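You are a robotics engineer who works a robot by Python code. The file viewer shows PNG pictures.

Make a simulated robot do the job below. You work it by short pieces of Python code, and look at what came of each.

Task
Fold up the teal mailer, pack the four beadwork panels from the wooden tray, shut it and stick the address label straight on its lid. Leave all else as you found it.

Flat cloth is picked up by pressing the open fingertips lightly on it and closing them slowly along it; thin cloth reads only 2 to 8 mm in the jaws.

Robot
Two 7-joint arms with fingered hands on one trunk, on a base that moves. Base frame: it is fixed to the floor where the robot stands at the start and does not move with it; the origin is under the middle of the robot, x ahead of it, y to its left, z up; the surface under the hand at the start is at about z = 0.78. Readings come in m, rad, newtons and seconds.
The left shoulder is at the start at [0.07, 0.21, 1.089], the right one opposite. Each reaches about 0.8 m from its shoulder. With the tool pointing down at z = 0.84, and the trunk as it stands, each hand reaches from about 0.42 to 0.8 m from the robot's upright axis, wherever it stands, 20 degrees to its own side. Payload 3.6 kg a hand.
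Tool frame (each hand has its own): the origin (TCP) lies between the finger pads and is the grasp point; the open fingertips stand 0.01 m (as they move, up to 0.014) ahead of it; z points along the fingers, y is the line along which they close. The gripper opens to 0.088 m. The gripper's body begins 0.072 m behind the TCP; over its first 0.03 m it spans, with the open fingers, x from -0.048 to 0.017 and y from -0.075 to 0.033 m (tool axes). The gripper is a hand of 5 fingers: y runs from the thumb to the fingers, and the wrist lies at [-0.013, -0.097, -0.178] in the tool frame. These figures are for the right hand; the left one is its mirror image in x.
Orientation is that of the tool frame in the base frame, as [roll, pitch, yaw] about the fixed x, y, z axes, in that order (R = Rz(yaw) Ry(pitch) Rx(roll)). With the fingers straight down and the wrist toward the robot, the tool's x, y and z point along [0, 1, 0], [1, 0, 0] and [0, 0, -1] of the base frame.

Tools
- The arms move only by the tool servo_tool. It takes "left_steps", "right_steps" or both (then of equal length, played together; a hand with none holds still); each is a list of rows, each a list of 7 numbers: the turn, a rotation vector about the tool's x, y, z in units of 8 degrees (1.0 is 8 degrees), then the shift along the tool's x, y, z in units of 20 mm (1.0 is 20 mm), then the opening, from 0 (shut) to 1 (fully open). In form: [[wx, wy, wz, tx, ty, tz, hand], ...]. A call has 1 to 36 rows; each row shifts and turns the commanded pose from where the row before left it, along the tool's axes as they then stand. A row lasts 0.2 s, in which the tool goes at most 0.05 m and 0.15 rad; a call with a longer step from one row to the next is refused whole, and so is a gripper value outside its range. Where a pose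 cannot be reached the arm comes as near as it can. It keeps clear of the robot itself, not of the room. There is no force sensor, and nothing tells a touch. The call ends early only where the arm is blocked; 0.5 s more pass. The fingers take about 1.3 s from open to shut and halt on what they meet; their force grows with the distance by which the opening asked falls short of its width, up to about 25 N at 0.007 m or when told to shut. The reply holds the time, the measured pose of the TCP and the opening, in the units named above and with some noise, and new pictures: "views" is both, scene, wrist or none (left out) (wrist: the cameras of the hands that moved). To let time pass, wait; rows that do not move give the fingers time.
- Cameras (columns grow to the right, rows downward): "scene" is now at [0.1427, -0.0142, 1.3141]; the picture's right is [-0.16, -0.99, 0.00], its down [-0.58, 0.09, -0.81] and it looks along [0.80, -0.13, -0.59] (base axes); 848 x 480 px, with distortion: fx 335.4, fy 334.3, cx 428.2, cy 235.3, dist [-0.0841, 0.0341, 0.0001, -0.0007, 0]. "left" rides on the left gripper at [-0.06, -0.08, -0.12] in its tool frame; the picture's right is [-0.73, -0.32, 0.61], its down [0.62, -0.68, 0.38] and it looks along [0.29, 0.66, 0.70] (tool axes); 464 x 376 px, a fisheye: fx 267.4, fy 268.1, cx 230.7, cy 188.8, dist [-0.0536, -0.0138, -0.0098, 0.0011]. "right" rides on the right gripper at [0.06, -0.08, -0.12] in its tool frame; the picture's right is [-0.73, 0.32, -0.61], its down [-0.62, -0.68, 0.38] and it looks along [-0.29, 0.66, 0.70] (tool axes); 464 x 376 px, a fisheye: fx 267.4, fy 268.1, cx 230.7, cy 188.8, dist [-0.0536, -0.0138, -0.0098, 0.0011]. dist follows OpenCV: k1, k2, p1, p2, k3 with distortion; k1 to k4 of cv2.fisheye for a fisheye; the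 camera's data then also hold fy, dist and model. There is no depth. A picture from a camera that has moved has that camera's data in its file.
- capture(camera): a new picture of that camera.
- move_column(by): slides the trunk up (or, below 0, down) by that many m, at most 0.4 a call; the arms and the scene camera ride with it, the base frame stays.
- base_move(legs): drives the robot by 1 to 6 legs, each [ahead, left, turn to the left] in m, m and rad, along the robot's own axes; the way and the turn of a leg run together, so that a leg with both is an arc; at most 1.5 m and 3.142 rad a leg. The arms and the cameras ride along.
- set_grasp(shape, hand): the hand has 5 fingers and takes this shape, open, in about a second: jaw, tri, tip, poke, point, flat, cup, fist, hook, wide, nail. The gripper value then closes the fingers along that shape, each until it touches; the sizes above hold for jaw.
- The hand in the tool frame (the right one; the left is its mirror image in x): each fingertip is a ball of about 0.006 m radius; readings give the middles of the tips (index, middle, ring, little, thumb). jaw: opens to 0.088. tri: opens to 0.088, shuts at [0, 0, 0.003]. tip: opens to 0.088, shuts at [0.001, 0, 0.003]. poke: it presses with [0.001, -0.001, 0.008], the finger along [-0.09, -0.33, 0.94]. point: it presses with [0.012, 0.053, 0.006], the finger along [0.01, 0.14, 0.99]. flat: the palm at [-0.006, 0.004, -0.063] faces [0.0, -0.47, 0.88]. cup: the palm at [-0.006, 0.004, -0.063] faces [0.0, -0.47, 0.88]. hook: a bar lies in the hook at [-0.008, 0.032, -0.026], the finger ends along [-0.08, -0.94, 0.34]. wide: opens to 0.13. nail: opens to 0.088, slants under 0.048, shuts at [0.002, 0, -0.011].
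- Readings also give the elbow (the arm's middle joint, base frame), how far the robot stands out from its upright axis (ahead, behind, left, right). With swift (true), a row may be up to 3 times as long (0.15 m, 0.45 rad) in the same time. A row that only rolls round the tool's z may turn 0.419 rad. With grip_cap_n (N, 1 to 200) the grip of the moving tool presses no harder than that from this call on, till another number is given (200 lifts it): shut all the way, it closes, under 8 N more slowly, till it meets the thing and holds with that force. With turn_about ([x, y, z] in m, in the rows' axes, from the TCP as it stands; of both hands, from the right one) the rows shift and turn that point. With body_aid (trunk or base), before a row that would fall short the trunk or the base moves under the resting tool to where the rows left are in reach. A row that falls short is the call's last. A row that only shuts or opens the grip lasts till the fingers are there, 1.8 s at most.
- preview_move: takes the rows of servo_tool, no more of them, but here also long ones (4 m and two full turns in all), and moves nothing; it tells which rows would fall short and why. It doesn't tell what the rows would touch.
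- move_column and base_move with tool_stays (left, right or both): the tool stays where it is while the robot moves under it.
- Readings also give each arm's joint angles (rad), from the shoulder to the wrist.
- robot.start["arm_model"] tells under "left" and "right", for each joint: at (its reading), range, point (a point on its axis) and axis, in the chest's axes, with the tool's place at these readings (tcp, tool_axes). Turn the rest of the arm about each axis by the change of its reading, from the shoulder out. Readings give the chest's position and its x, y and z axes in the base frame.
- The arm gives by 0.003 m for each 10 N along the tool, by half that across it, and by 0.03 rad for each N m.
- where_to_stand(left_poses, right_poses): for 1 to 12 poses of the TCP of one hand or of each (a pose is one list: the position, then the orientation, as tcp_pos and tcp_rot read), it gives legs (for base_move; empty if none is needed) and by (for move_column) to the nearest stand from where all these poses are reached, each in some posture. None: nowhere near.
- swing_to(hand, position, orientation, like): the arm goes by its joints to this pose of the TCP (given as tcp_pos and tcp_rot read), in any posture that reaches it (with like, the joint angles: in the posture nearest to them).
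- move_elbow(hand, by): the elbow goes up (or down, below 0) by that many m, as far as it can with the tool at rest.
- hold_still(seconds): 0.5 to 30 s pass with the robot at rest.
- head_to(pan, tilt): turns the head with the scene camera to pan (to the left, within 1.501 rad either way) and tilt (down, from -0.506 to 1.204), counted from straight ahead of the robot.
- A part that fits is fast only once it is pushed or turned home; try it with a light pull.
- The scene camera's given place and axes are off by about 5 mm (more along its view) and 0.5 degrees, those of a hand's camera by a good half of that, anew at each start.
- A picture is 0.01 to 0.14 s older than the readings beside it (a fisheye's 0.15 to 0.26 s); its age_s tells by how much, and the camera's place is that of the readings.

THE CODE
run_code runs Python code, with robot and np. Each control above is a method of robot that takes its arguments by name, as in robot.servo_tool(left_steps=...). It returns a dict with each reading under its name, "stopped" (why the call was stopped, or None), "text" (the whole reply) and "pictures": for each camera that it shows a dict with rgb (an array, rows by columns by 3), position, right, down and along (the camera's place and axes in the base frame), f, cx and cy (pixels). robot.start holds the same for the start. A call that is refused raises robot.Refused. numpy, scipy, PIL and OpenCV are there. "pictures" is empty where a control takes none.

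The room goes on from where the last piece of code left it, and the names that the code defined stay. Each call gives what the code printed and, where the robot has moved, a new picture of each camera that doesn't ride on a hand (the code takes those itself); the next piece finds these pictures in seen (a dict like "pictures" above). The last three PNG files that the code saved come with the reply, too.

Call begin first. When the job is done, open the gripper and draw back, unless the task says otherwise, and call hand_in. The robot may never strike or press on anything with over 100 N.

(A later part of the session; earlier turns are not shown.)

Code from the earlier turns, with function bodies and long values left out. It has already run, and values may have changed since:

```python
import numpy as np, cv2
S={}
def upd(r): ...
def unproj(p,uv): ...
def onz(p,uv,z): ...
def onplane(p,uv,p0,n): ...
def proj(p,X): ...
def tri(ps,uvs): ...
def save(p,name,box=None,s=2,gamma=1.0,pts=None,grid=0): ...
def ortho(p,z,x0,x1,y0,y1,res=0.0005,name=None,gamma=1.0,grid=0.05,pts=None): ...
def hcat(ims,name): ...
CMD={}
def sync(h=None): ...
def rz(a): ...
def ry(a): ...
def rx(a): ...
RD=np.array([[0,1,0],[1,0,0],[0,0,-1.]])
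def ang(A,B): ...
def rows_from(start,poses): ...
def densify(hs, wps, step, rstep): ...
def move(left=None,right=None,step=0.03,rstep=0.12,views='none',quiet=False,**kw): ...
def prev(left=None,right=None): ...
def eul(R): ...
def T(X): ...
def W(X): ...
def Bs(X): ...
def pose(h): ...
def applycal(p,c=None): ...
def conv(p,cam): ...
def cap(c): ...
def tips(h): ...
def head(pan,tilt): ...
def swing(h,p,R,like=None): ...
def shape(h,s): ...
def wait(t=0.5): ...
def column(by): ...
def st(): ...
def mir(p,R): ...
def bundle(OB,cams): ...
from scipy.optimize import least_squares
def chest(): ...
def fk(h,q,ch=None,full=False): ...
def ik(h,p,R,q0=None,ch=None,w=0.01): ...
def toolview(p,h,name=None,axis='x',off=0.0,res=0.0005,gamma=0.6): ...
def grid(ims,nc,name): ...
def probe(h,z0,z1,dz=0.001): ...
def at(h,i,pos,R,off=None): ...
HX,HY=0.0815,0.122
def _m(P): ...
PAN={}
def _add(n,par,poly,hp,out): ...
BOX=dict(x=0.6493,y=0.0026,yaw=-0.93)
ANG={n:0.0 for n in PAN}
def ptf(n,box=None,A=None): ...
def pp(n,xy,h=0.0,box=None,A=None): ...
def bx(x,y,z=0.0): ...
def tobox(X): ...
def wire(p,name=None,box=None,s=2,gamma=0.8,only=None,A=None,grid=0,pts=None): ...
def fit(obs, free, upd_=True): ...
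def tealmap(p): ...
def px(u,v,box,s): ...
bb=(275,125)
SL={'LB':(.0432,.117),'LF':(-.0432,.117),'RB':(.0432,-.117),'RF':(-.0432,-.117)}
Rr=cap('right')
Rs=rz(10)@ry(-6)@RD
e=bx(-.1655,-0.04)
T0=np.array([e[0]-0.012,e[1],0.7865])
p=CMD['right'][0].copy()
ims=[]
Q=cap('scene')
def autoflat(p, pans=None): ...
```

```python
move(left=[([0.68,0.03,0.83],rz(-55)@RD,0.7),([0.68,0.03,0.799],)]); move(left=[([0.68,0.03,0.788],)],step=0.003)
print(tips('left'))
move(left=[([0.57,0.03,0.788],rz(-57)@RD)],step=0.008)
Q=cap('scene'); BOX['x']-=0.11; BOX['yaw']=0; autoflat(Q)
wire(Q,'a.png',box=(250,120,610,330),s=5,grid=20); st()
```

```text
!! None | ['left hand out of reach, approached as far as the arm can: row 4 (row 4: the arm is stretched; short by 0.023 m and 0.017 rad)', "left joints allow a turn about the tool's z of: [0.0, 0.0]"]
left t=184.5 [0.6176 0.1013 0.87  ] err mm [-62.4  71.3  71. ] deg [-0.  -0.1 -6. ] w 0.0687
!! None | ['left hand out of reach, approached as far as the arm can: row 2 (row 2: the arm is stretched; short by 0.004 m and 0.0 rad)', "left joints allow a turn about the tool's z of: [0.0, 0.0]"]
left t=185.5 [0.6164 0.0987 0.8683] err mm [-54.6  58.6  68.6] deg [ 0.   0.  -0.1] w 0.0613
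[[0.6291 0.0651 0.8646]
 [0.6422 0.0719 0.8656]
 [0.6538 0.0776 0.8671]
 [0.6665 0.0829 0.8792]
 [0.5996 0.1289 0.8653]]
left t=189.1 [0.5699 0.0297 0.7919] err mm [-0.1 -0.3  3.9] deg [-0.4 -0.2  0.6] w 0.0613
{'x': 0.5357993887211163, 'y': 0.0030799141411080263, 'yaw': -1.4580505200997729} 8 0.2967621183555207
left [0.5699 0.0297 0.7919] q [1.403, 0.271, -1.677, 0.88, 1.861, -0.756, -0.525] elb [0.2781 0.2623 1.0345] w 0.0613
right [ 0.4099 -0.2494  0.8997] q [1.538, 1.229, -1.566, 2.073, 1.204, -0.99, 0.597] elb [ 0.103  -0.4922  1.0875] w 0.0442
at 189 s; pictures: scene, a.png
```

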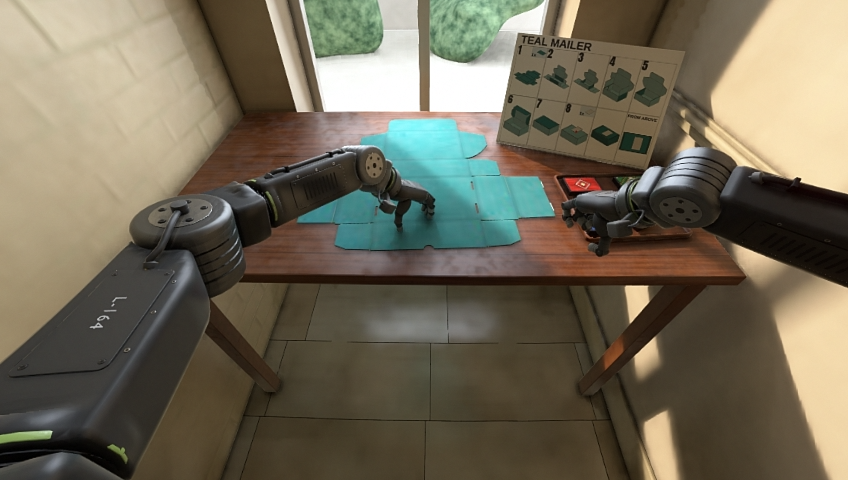

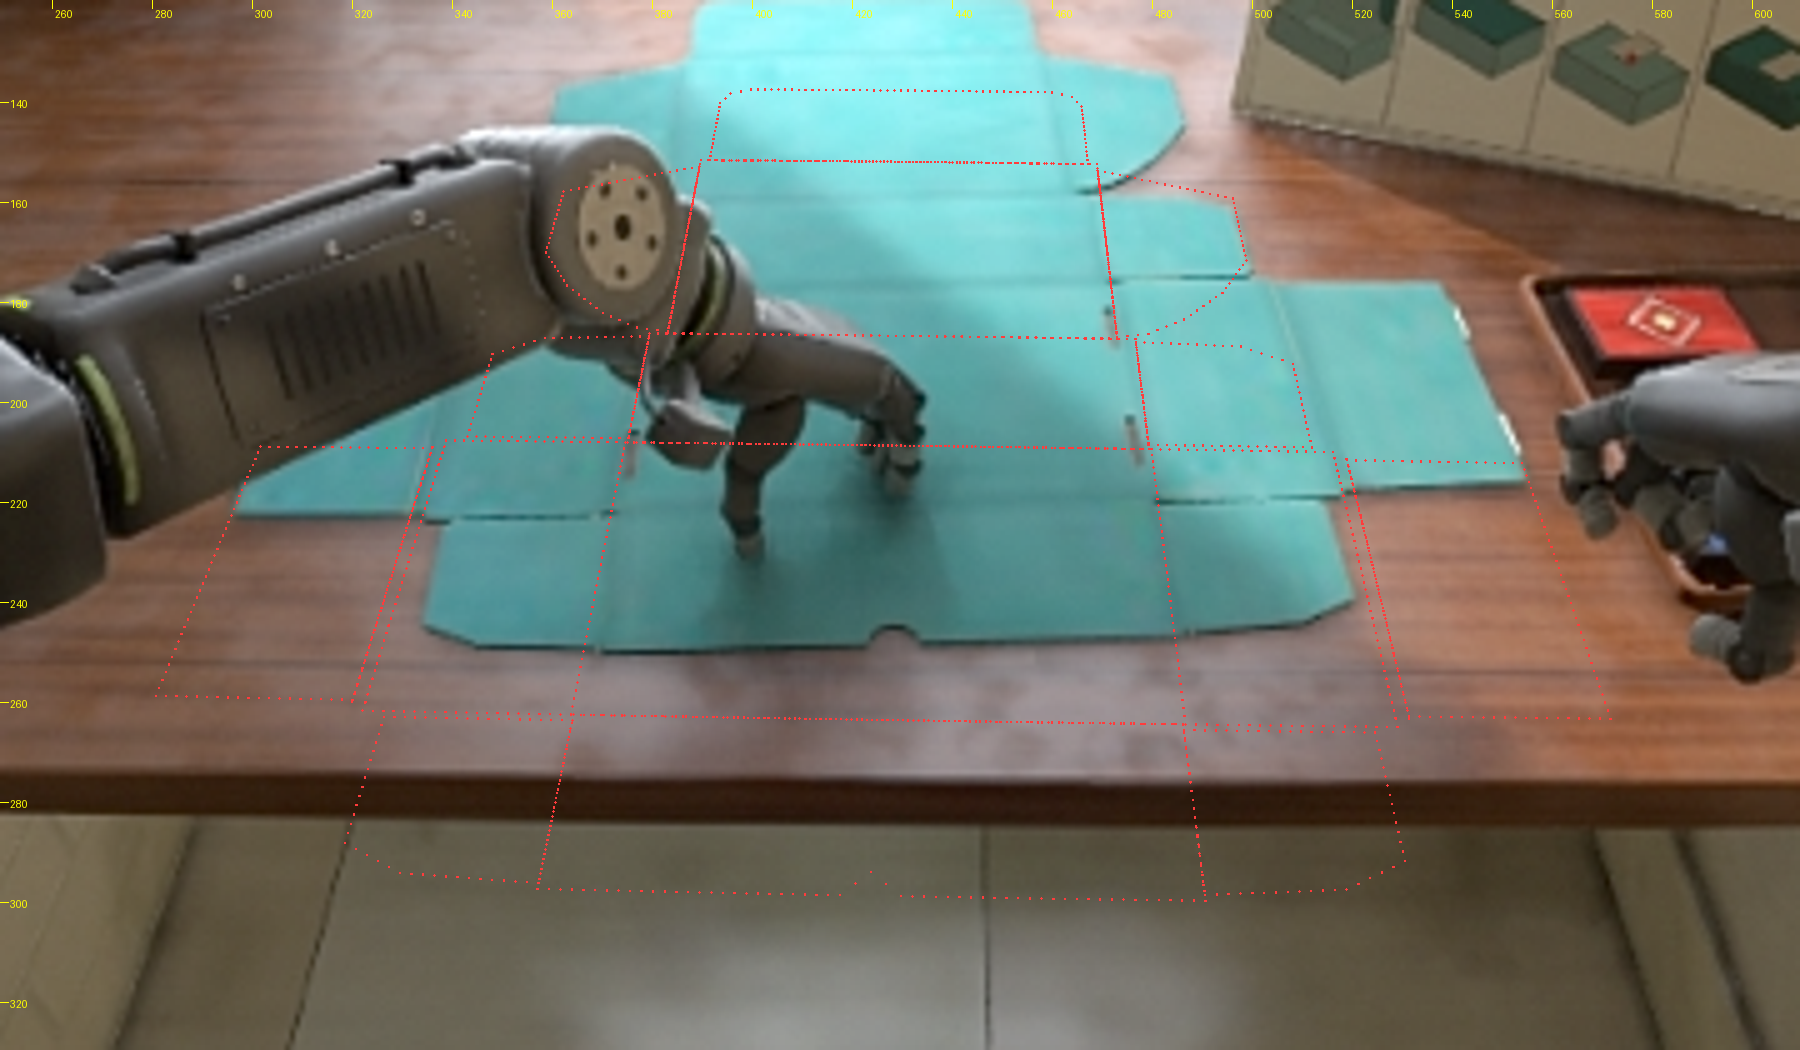

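```python
_move=move
def move(*a,soft=False,**k):
    ok=_move(*a,**k)
    if not ok and not soft: raise RuntimeError('move fell short')
    return ok
BOX.update(x=0.656,y=0.0042,yaw=2.0); ANG['F']=0
move(left=[([0.465,0.03,0.788],rz(-59)@RD)],step=0.008)
move(left=[([0.465,0.03,0.83],),([0.5,0.2,0.92],)])
Q=cap('scene'); BOX['x']-=0.105; BOX['yaw']=0; autoflat(Q)
wire(Q,'a.png',box=(250,120,610,330),s=5,grid=20); st()
```

```text
left t=192.5 [0.4648 0.026  0.7907] err mm [-0.2 -4.   2.7] deg [-0.5 -0.6  0.6] w 0.0626
left t=195.6 [0.4992 0.1964 0.9173] err mm [-0.8 -3.6 -2.7] deg [-0.1  0.   0.5] w 0.0595
{'x': 0.5581230418084095, 'y': 0.0039838469528121105, 'yaw': -1.339652762036548} 6 0.4917755379317424
left [0.4992 0.1964 0.9173] q [1.613, 0.874, -1.646, 1.459, 1.92, -0.953, -0.543] elb [0.1967 0.4233 1.1085] w 0.0595
right [ 0.4104 -0.2493  0.8996] q [1.47, 1.227, -1.527, 2.072, 1.169, -0.979, 0.602] elb [ 0.106  -0.4923  1.0886] w 0.0442
at 196 s; pictures: scene, a.png
```

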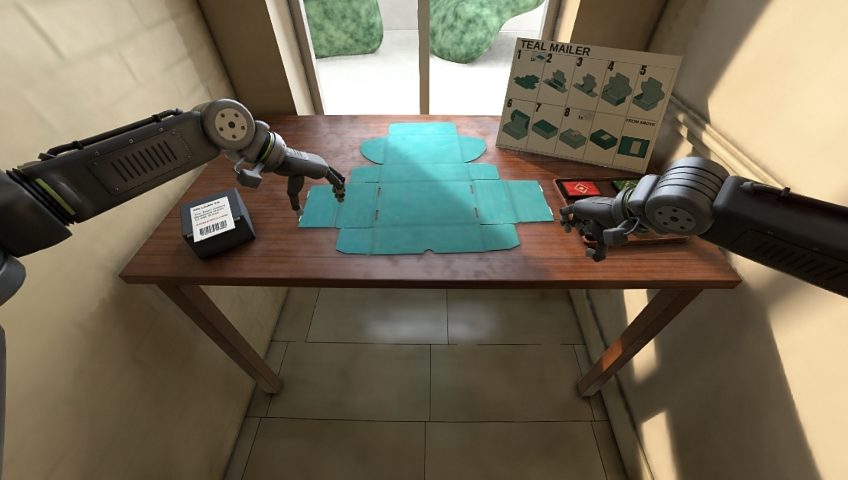

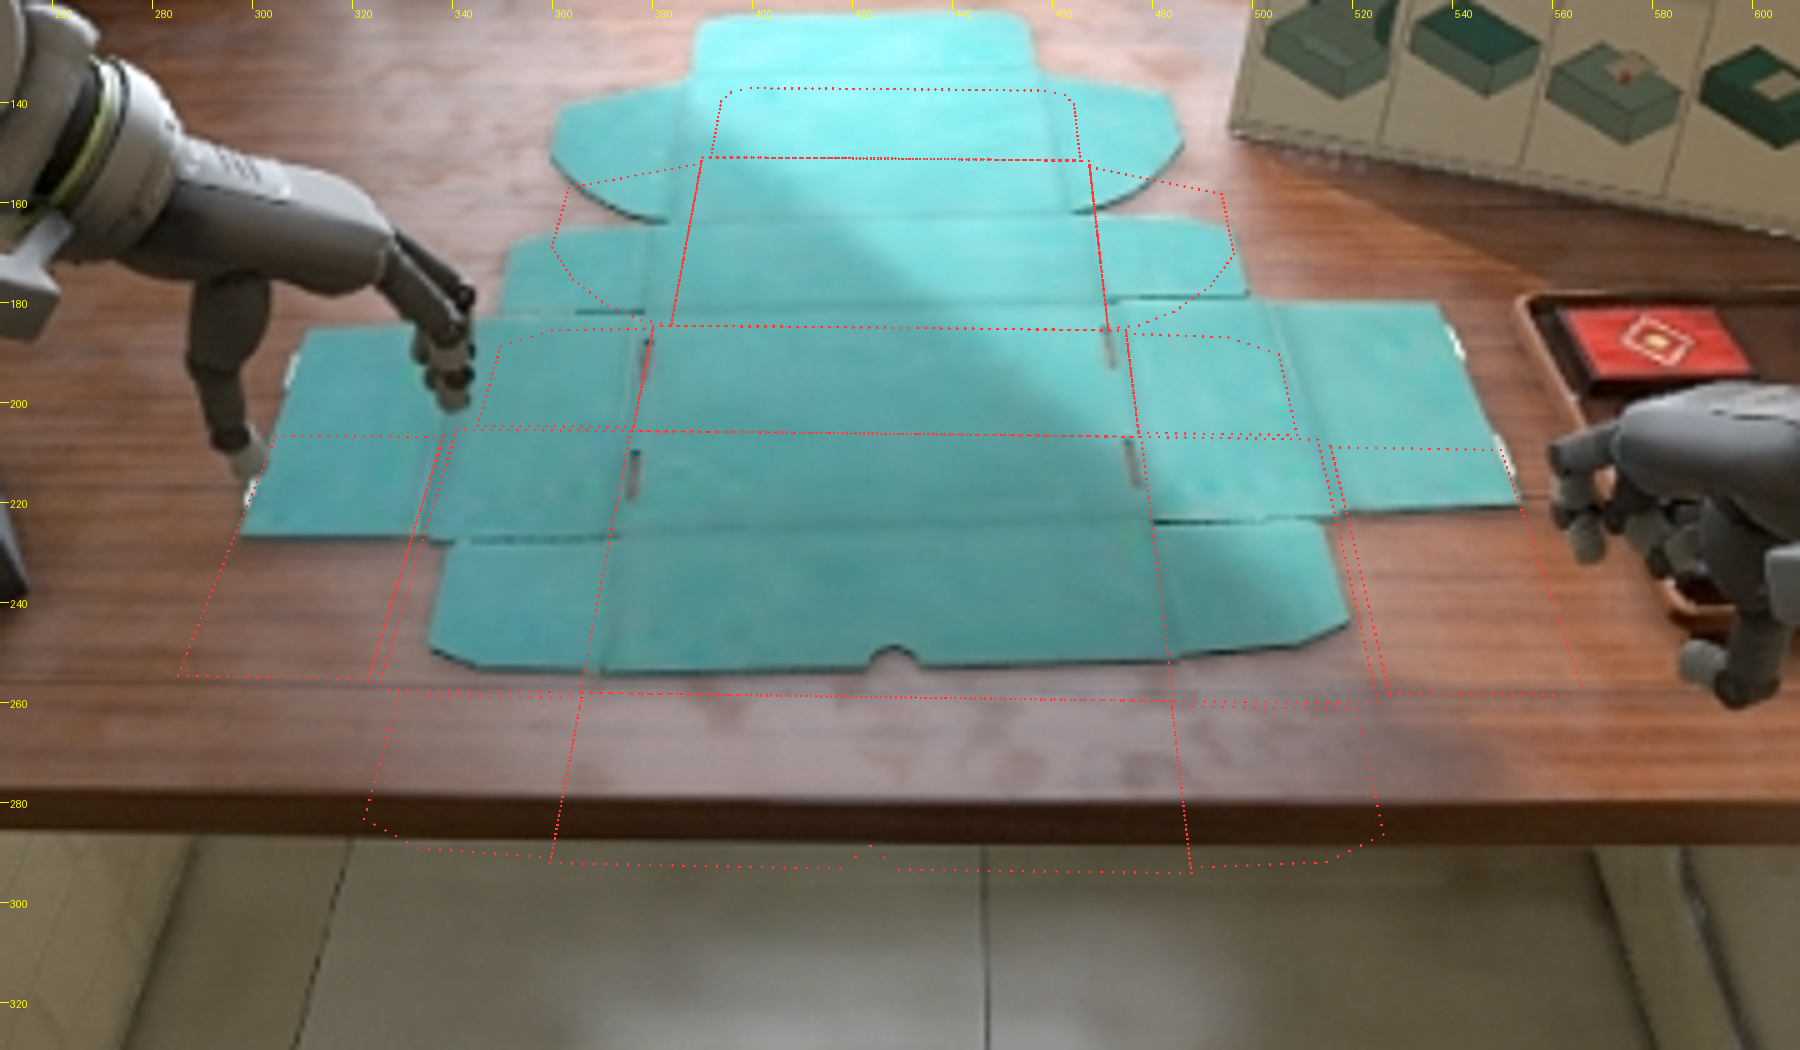

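```python
BOX.update(x=0.656,y=0.0042,yaw=2.0); autoflat(Q)
r=upd(robot.base_move(legs=[[0.05,0,0]])); sync()
shape('left','wide'); shape('right','tip')
move(right=[(None,None,1.0)],left=[(None,None,1.0)])
Rl=rz(-60)@RD
move(left=[([0.645,0.02,0.83],Rl),([0.645,0.02,0.790],)]); probe('left',0.784,0.774,0.002)
print(tips('left'))
```

```text
{'x': 0.6547660011556284, 'y': 0.003989346113709868, 'yaw': 1.9961412911445393} 80 0.5715658011168415
left wide [[-0.0044, 0.0705, -0.0117], [0.0089, 0.0677, -0.0097], [0.0229, 0.0673, -0.0116], [0.0376, 0.0619, -0.0276], [0.0016, -0.0698, -0.0127]]
right tip [[-0.0002, 0.0487, 0.0027], [-0.0078, -0.0038, -0.0403], [-0.0207, -0.006, -0.0464], [-0.0316, -0.0067, -0.0521], [0.0, -0.0496, 0.0009]]
left t=199.4 [0.5467 0.1975 0.9182] err mm [ 0.   0.2 -0.3] deg [-0.  0.  0.] w 0.1297
right t=199.4 [ 0.459  -0.2491  0.9003] err mm [ 0.5  0.6 -1.4] deg [0.1 0.  0. ] w 0.0877
left t=202.0 [0.6467 0.0175 0.7907] err mm [ 1.7 -2.5  0.7] deg [-0.2  0.4  0.1] w 0.1297
!! None | ['left hand out of reach, approached as far as the arm can: row 1 (row 1: the arm is stretched; short by 0.006 m and 0.0 rad)', "left joints allow a turn about the tool's z of: [0.0, 0.0]"]
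left t=202.7 [0.6471 0.0179 0.791 ] err mm [ 2.1 -2.1  7. ] deg [-0.2  0.4  0.1] w 0.1297
Traceback (most recent call last):
  File "code25", line 7, in <module>
    move(left=[([0.645,0.02,0.83],Rl),([0.645,0.02,0.790],)]); probe('left',0.784,0.774,0.002)
                                                               ~~~~~^^^^^^^^^^^^^^^^^^^^^^^^^^
  File "code15", line 9, in probe
    move(**{h:[([p[0],p[1],z],)]},quiet=True)
    ~~~~^^^^^^^^^^^^^^^^^^^^^^^^^^^^^^^^^^^^^
  File "code24", line 5, in move
    if not ok and not soft: raise RuntimeError('move fell short')
                            ^^^^^^^^^^^^^^^^^^^^^^^^^^^^^^^^^^^^^
RuntimeError: move fell short
at 203 s; pictures: scene
```

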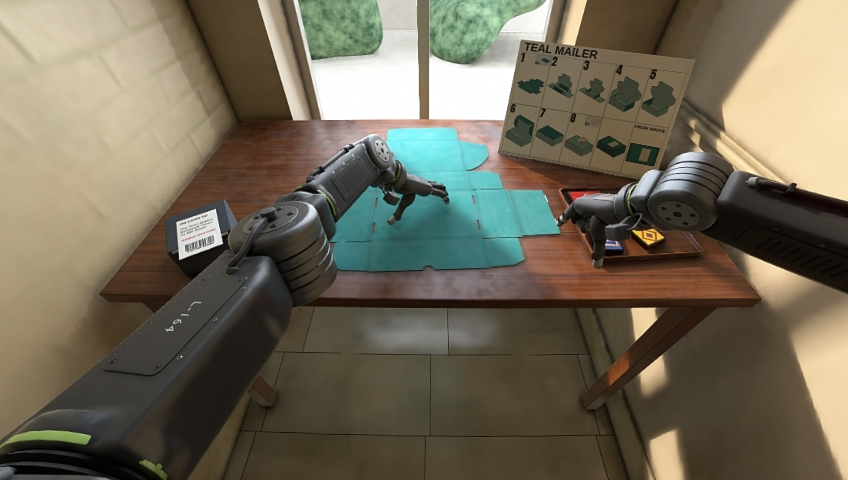

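```python
Rl=rz(-45)@RD
move(left=[([0.635,0.03,0.792],Rl)]); probe('left',0.784,0.772,0.002)
print(tips('left'))
move(left=[([0.595,0.03,0.772],)],step=0.005)
Q=cap('scene'); wire(Q,'a.png',box=(250,120,610,330),s=5,grid=20)
```

```text
left t=203.8 [0.6323 0.032  0.7896] err mm [-2.7  2.  -2.4] deg [ 0.2 -0.3 -0.1] w 0.1297
0.7840 meas 0.7817 err -2.3 tips z [0.7938 0.793  0.797  0.8148 0.7948] [ 0.3 -0.2 -0.2]
0.7820 meas 0.7800 err -2.0 tips z [0.7921 0.7913 0.7953 0.8131 0.7931] [ 0.3 -0.2 -0.2]
0.7800 meas 0.7783 err -1.7 tips z [0.7904 0.7896 0.7936 0.8114 0.7914] [ 0.2 -0.2 -0.2]
0.7780 meas 0.7764 err -1.6 tips z [0.7888 0.7886 0.7919 0.8096 0.7893] [ 0.1 -0.3 -0.3]
0.7760 meas 0.7761 err 0.1 tips z [0.7889 0.7888 0.7921 0.8099 0.7885] [-0.1 -0.6 -0.1]
0.7740 meas 0.7757 err 1.7 tips z [0.7888 0.787  0.792  0.8098 0.7878] [-0.3 -0.8 -0.1]
0.7720 meas 0.7756 err 3.6 tips z [0.7889 0.7871 0.7921 0.8098 0.7876] [-0.3 -0.9 -0.1]
[[ 0.6786 -0.0209  0.7889]
 [ 0.6895 -0.0119  0.7871]
 [ 0.6989 -0.0018  0.7921]
 [ 0.706   0.0135  0.8098]
 [ 0.5821  0.0823  0.7876]]
left t=211.2 [0.5954 0.0297 0.7752] err mm [ 0.4 -0.3  3.2] deg [-0.3 -0.8 -0.1] w 0.1302
at 211 s; pictures: scene, a.png
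```

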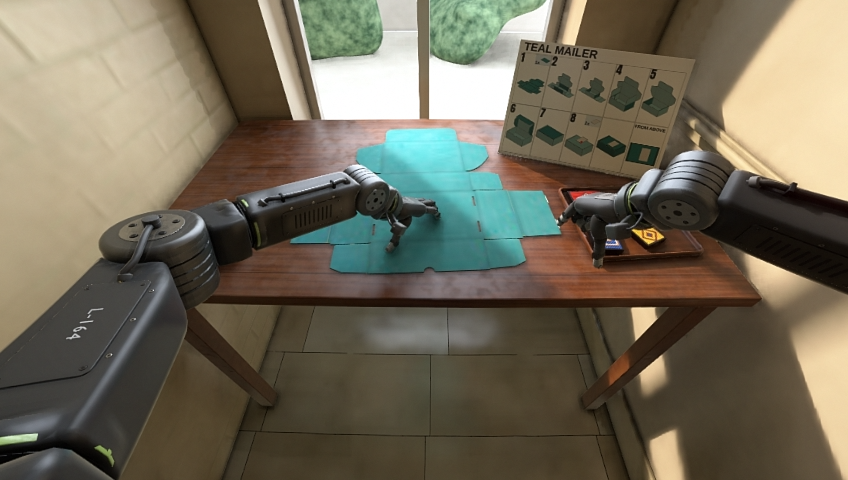

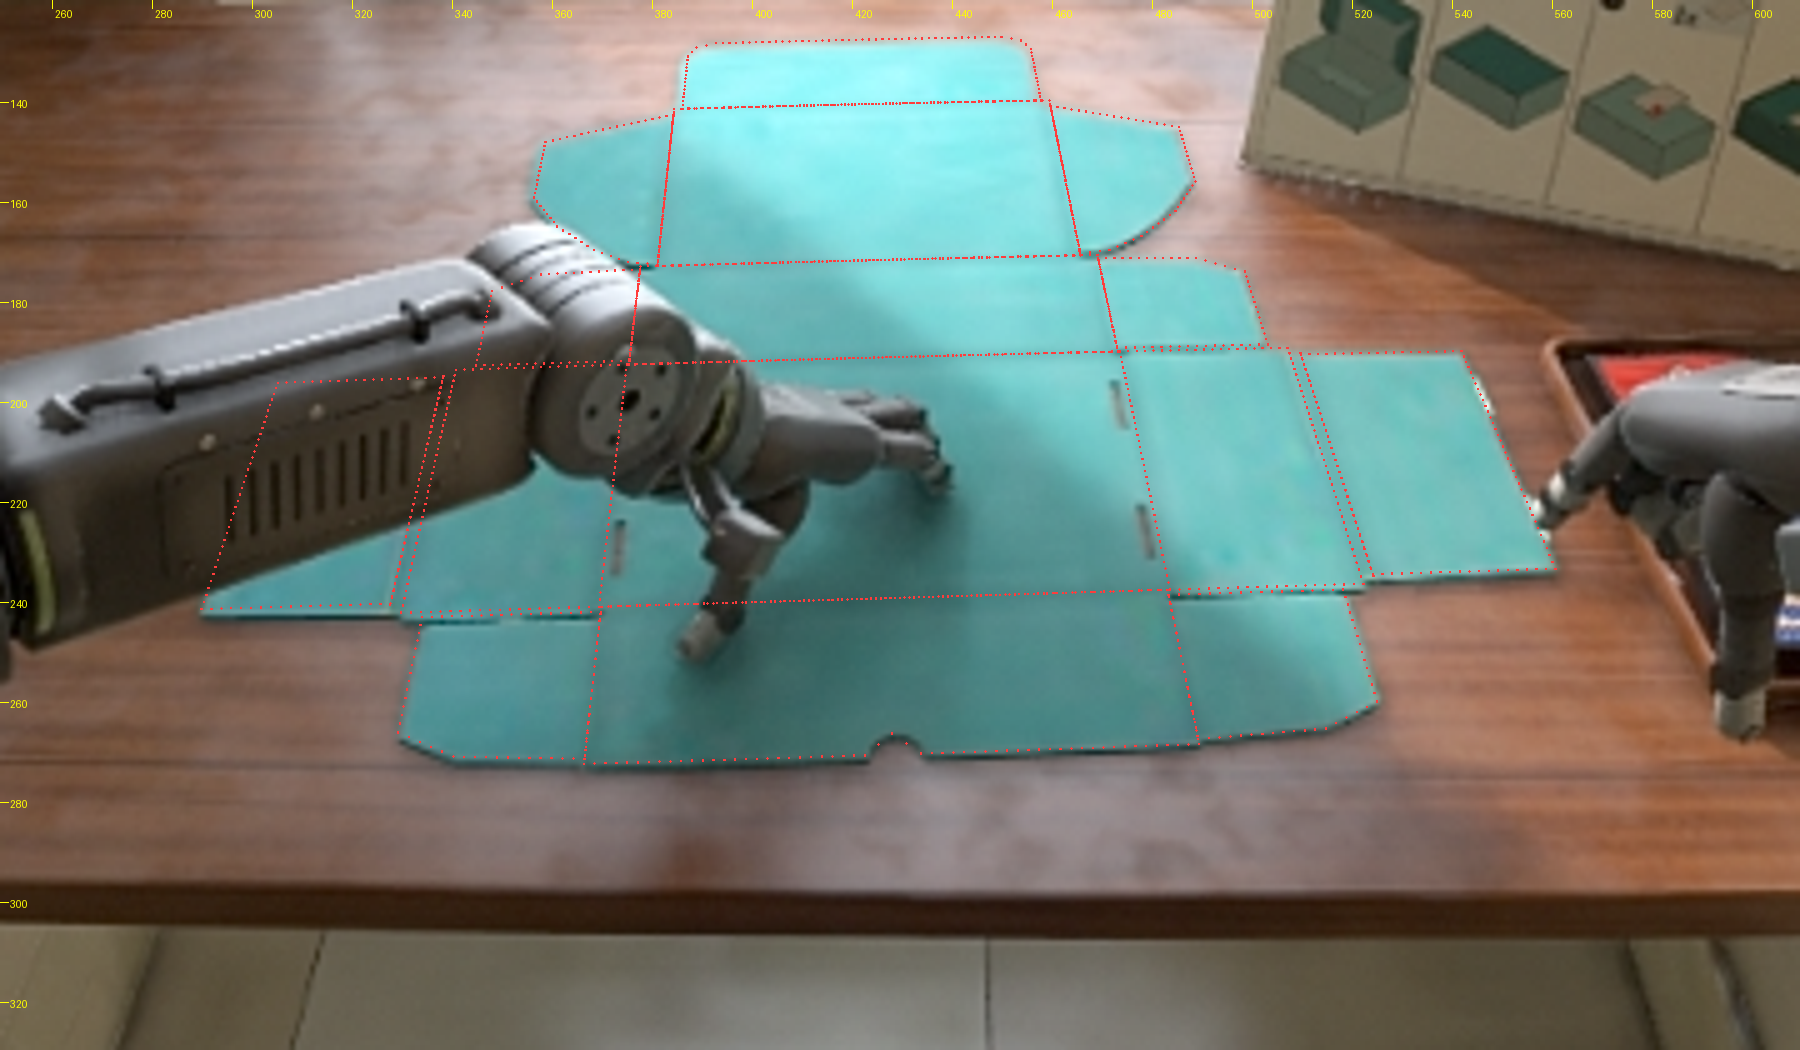

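```python
move(left=[([0.595,0.03,0.83],),([0.6,0.24,0.88],rz(-10)@RD)],right=[([0.55,-0.24,0.9],),([0.6,-0.24,0.88],rz(10)@RD)])
shape('left','point'); shape('right','point'); wait(0.5)
Q=cap('scene'); autoflat(Q)
eL=bx(0.076,0.25); eR=bx(0.076,-0.25); print(eL,eR)
RL=rz(-5)@RD; RR=rz(5)@RD
pL=eL+[0.016,0,0]; pR=eR+[0.016,0,0]; pL[2]=pR[2]=0.80
move(left=[(at('left',0,pL+[0,0,.03],RL),RL),(at('left',0,pL,RL),)],right=[(at('right',0,pR+[0,0,.03],RR),RR),(at('right',0,pR,RR),)])
print(tips('left')[0],tips('right')[0])
def down(hs,idx,zt,step=0.003):
    # bring fingertip idx to height zt using measured error
    move(**{h:[(CMD[h][0]+[0,0,zt-tips(h)[idx][2]],)] for h in hs},step=step)
    for h in hs: print(h,tips(h)[idx])
down(['left','right'],0,0.7855)
hcat([wire(cap('left'),None),wire(cap('right'),None)],'a.png')
```

```text
left t=214.3 [0.5974 0.2425 0.8791] err mm [-2.6  2.5 -0.9] deg [-0.1 -0.5 -0.2] w 0.1294
right t=214.3 [ 0.6021 -0.24    0.8782] err mm [ 2.1  0.  -1.8] deg [ 0.3  0.1 -0.1] w 0.0877
left point [[-0.0123, 0.0526, -0.0003], [0.0073, -0.0057, -0.046], [0.0208, -0.0086, -0.0465], [0.0308, -0.0092, -0.0507], [-0.0148, 0.0284, -0.0221]]
right point [[0.0121, 0.0577, -0.0023], [-0.0076, -0.0058, -0.0459], [-0.0208, -0.008, -0.0474], [-0.031, -0.0089, -0.052], [0.0166, 0.0272, -0.0228]]
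{'x': 0.6504316263090054, 'y': 0.003841536839476635, 'yaw': 2.4886772418520113} 84 0.679971819624036
[0.7155 0.2569 0.783 ] [ 0.7372 -0.2426  0.783 ]
left t=220.4 [0.6788 0.2743 0.7995] err mm [-0.7  1.8 -0.4] deg [ 0.1 -0.5 -0.1] w 0.0001
right t=220.4 [ 0.7027 -0.2591  0.7988] err mm [ 0.3 -0.4 -1.5] deg [-0.2  0.   0.2] w 0.0807
[0.7307 0.2586 0.8   ] [ 0.7535 -0.2428  0.7984]
left t=221.9 [0.6782 0.2736 0.7838] err mm [-1.3  1.1 -1.6] deg [-0.1 -0.6 -0.1] w 0.0001
right t=221.9 [ 0.7048 -0.2591  0.7862] err mm [ 2.4 -0.4 -1.2] deg [-0.1  0.   0.2] w 0.0807
left [0.7304 0.2572 0.7842]
right [ 0.7555 -0.2428  0.7859]
at 222 s; pictures: scene, a.png
```

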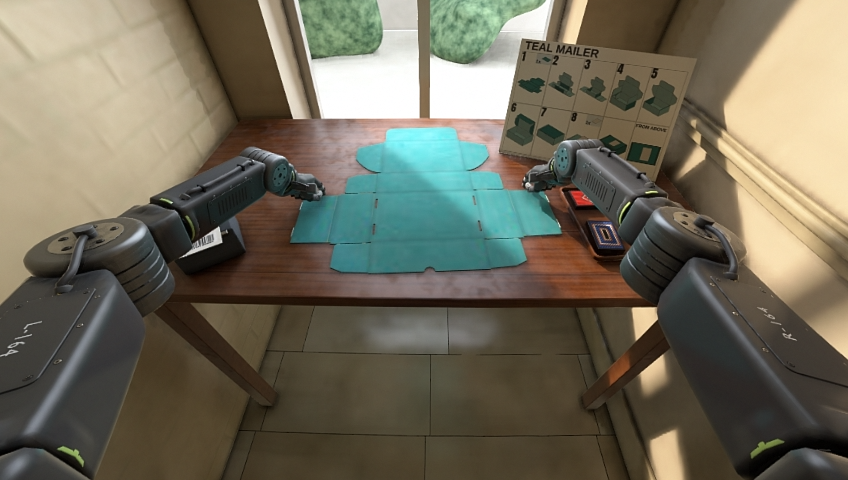

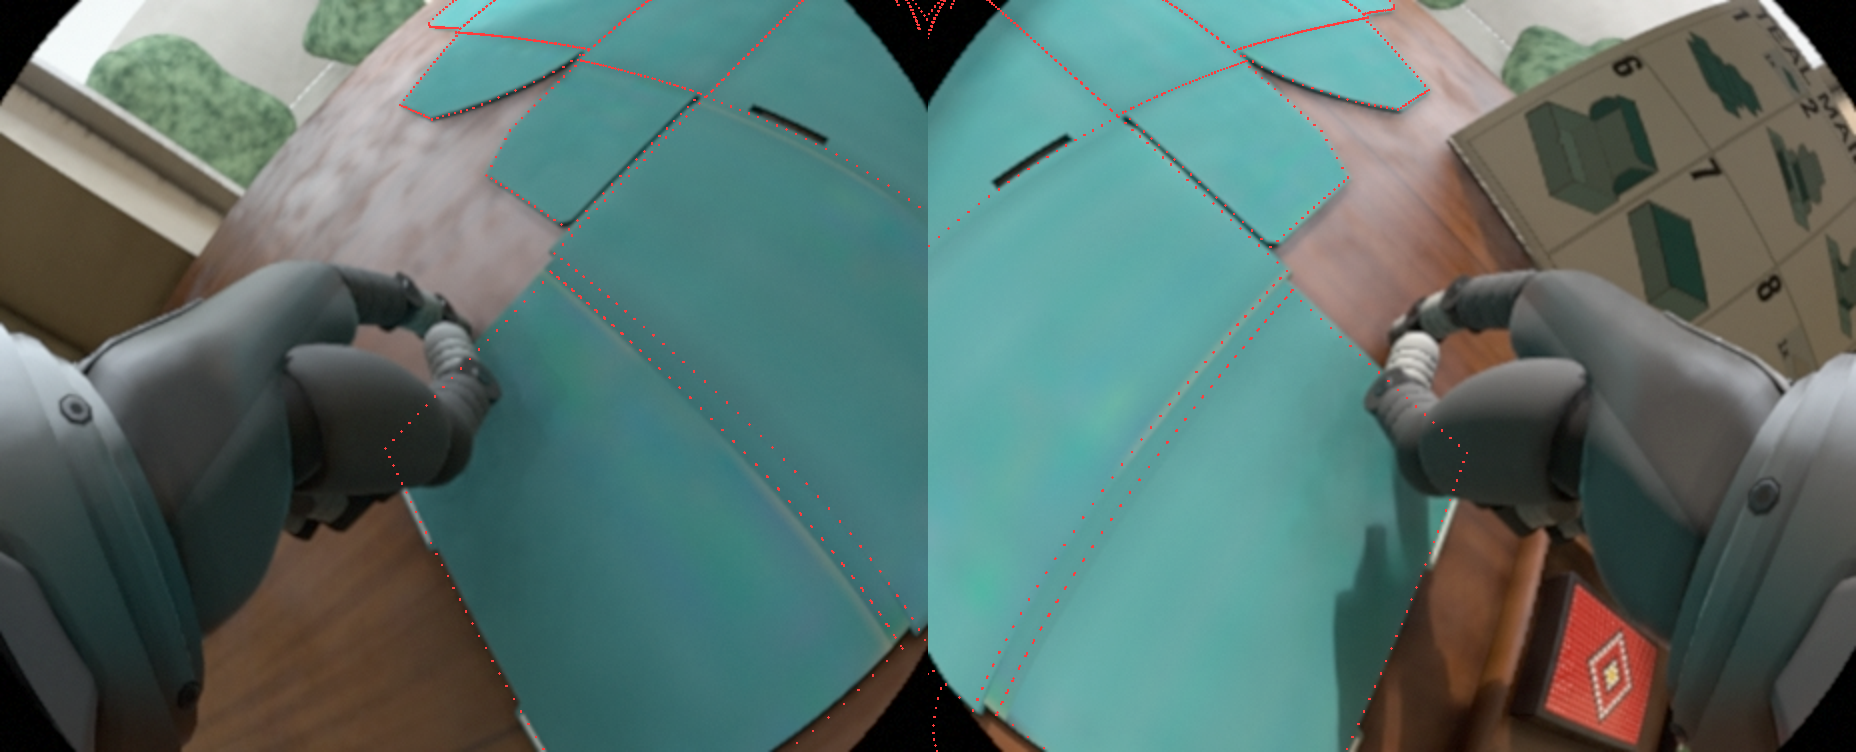

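```python
tl=tips('left')[0]; tr=tips('right')[0]
pl=CMD['left'][0]; pr=CMD['right'][0]
move(left=[(pl+[0.70-tl[0],-0.003,0.001],),(pl+[0.64-tl[0],-0.003,0.001],)],right=[(pr+[0.70-tr[0],-0.003,0],),(pr+[0.64-tr[0],-0.003,0],)],step=0.006)
print(tips('left')[0],tips('right')[0])
Q=cap('scene'); BOX.update(x=0.56,yaw=0); autoflat(Q); wire(Q,'a.png',box=(250,120,610,350),s=5,grid=20)
```

```text
left t=226.4 [0.5878 0.2709 0.7847] err mm [-1.4  1.4 -1.7] deg [ 0.1 -0.5 -0.1] w 0.0001
right t=226.4 [ 0.5854 -0.2618  0.7868] err mm [-1.5 -0.1 -0.6] deg [ 0.1 -0.3  0.1] w 0.0
[0.6399 0.2544 0.7849] [ 0.6366 -0.2447  0.7867]
{'x': 0.5526532125665644, 'y': 0.0057785850317638165, 'yaw': 0.19104704340310844} 76 0.6595328070753319
at 226 s; pictures: scene, a.png
```

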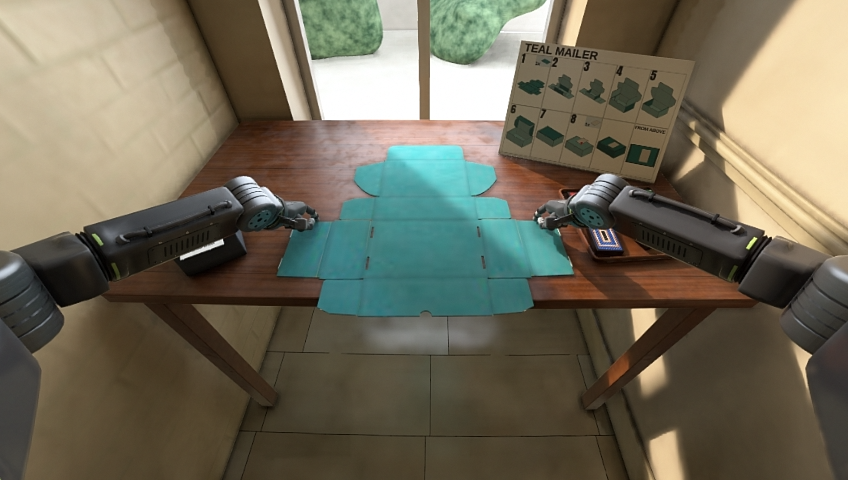

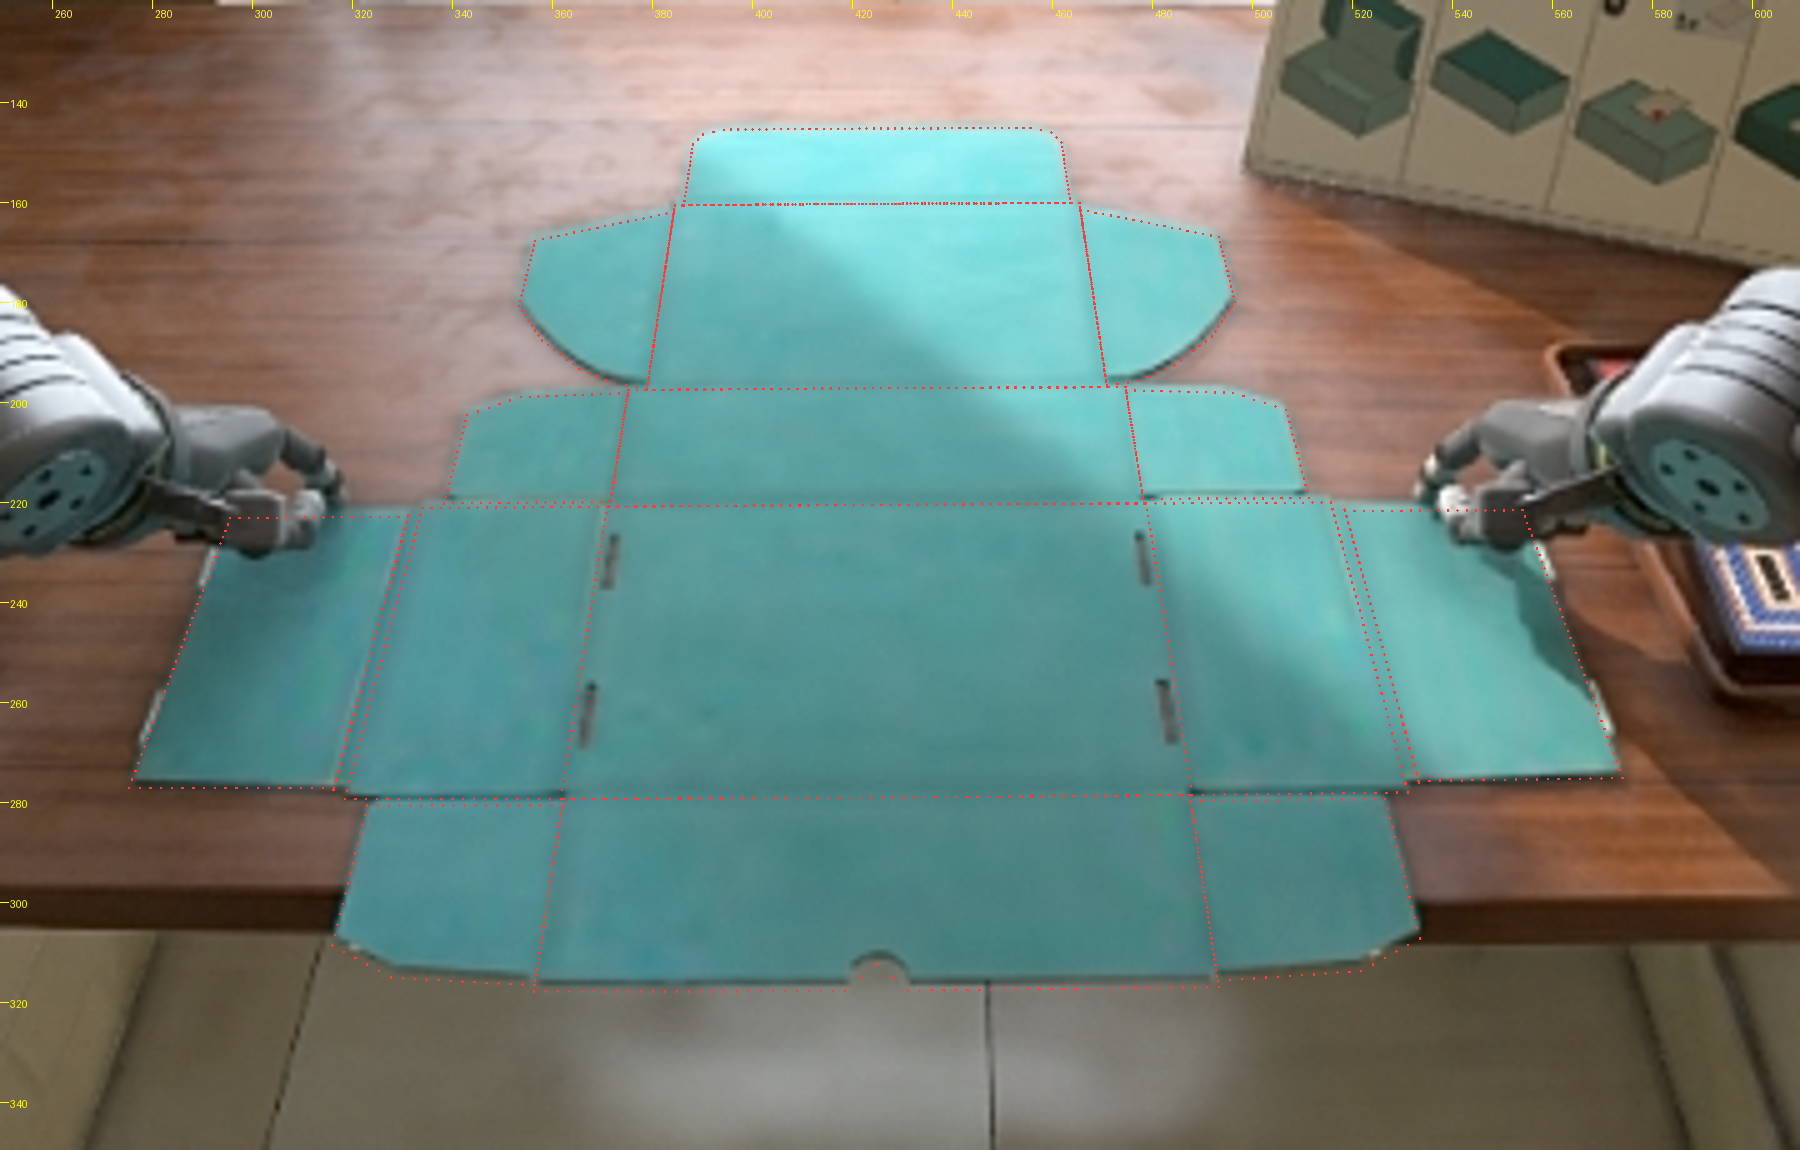

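```python
move(left=[(CMD['left'][0]+[0.005,0,0.04],),([0.57,0.2,0.88],rz(-40)@RD)],right=[(CMD['right'][0]+[0.005,0,0.04],),([0.5,-0.22,0.88],)])
r=upd(robot.base_move(legs=[[-0.06,0,0]])); sync()
shape('left','jaw'); shape('right','nail'); move(left=[(None,None,0.4)],right=[(None,None,0.5)])
def hold(h,xy,R,idx=1,zc=0.7895,press=0.003):
    move(**{h:[([xy[0],xy[1],0.83],R),(at(h,idx,[xy[0],xy[1],zc+0.006],R)*[0,0,1]+[xy[0],xy[1],0],)]},quiet=True)
    zmin=tips(h)[:,2].min()
    move(**{h:[(CMD[h][0]+[0,0,zc-press-zmin],)]},step=0.003); print(tips(h)[:,2])
hold('left',(0.57,0.06),rz(-60)@RD)
THN=np.array([0.0,-0.0285,-0.011])
def Rf(a): return rz(15)@ry(-(25-17*min(a,90)/90))@RD
def wp(a,r=0.072,y=-0.05,h=-0.0095): return (at('right',4,pp('F',(-HX-r,y),h,A={'F':a}),Rf(a),THN),Rf(a))
print(S['right_fingertips'])
w0=wp(0,0.115,h=0.04); w1=wp(0,0.115,h=-0.016); w2=wp(0,h=-0.016)
move(right=[w0,w1,w2],step=0.015)
a1=wire(cap('right'),None)
move(right=[wp(a) for a in range(0,46,5)],step=0.01)
ANG['F']=45
hcat([a1,wire(cap('right'),None)],'a.png'); wire(cap('scene'),'b.png',box=(250,120,610,350),s=4)
```

```text
left t=229.3 [0.5676 0.1999 0.8776] err mm [-2.4 -0.1 -2.4] deg [ 0.1 -0.5 -0. ] w 0.0807
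right t=229.3 [ 0.5012 -0.2203  0.8796] err mm [ 1.2 -0.3 -0.4] deg [ 0.  -0.   0.2] w 0.0806
left jaw [[-0.0051, 0.0503, 0.0023], [0.0091, 0.0417, 0.0035], [0.023, 0.0426, 0.0013], [0.0364, 0.038, -0.0111], [-0.0007, -0.0461, 0.0015]]
right nail [[0.0014, 0.0489, 0.0022], [-0.0082, -0.0042, -0.0401], [-0.0212, -0.0066, -0.0484], [-0.0296, -0.0071, -0.0526], [0.0006, -0.0477, 0.002]]
left t=234.3 [0.5073 0.2003 0.8776] err mm [ 1.3 -0.1 -1.2] deg [-0.   0.1 -0.1] w 0.0356
right t=234.3 [ 0.4396 -0.2207  0.879 ] err mm [ 1.2 -0.7  0.1] deg [0.  0.2 0.1] w 0.0434
left t=238.2 [0.573  0.0595 0.7919] err mm [ 3.  -0.5  0.5] deg [-0.  -0.1 -0.1] w 0.0359
[0.7887 0.7891 0.7925 0.8025 0.7897]
[[0.0015, 0.0279, -0.0108], [-0.0082, -0.0031, -0.0401], [-0.0208, -0.0059, -0.0459], [-0.0309, -0.0063, -0.0522], [0.0002, -0.0287, -0.011]]
right t=243.0 [ 0.4294 -0.0367  0.77  ] err mm [0.6 0.2 0.9] deg [ 0.   0.1 -0.1] w 0.0434
right t=245.6 [ 0.4425 -0.0393  0.8257] err mm [-0.6 -2.5  1. ] deg [-0.  -0.2  0. ] w 0.0439
at 246 s; pictures: scene, a.png, b.png
```

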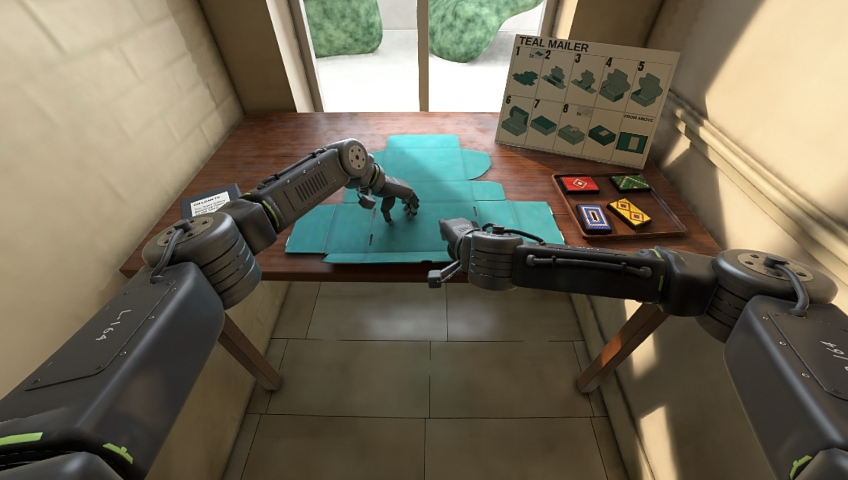

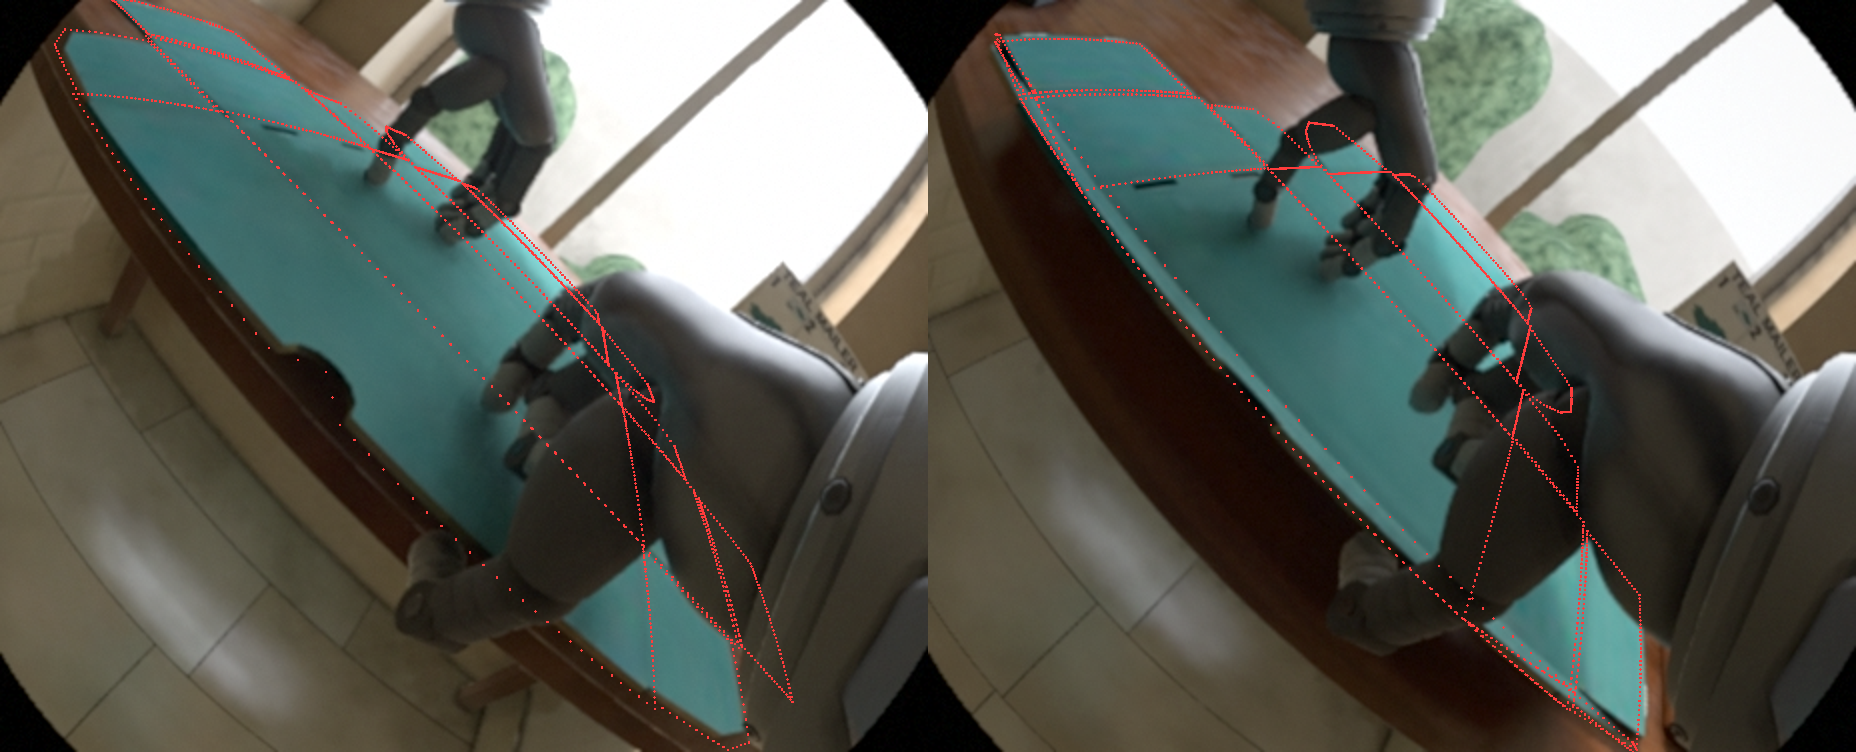

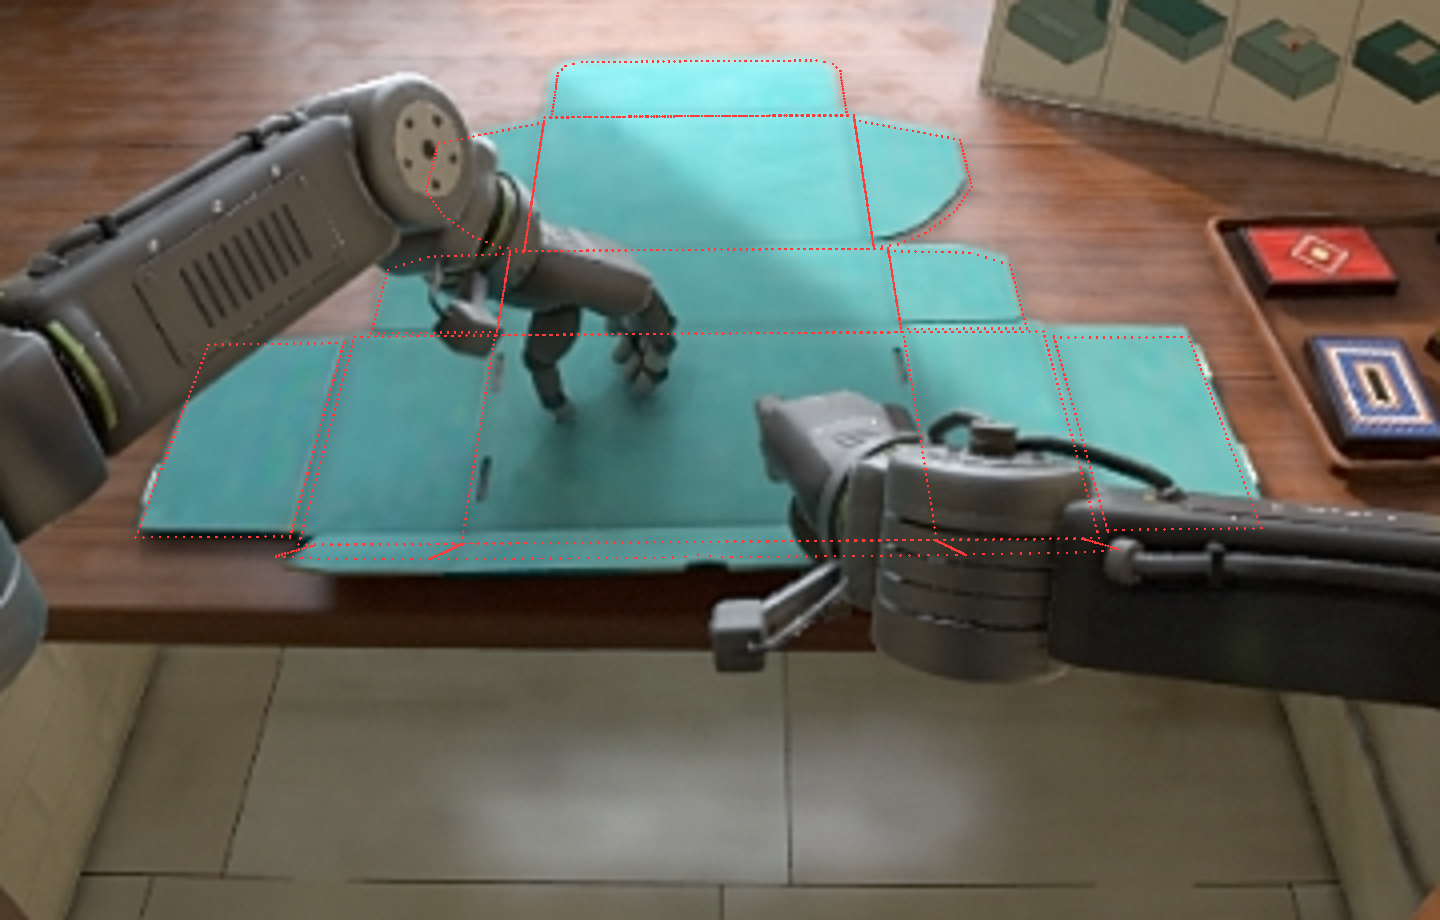

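```python
st(); print(tips('left')[:,2])
move(right=[wp(a) for a in (35,25,15,5)]+[wp(0,0.115,h=-0.016),(np.array([0.38,-0.2,0.82]),)],step=0.01)
Q=cap('scene'); Rr=cap('right'); autoflat(Q,['iL','iR','eBR','dR','tuck'])
ANG['F']=25
wire(Q,'a.png',box=(270,180,590,300),s=6,grid=20); wire(Rr,'b.png',s=3,only=['F','base','eFL','eFR'])
```

```text
left [0.5716 0.0603 0.7947] q [1.299, 0.251, -1.386, 0.719, 1.733, -0.929, -0.749] elb [0.2618 0.2535 1.0168] w 0.0352
right [ 0.4425 -0.0393  0.8257] q [1.211, 0.602, -1.567, 1.95, 0.316, -1.141, 1.335] elb [ 0.2151 -0.3623  0.9996] w 0.0439
[0.7916 0.7904 0.7952 0.8052 0.7923]
right t=253.0 [ 0.3805 -0.2011  0.8214] err mm [ 0.5 -1.1  1.4] deg [0.2 0.2 0.1] w 0.0444
{'x': 0.5552423870274091, 'y': 0.0037676949789897333, 'yaw': 0.8800160924305458} 51 0.6470570006974724
at 253 s; pictures: scene, a.png, b.png
```

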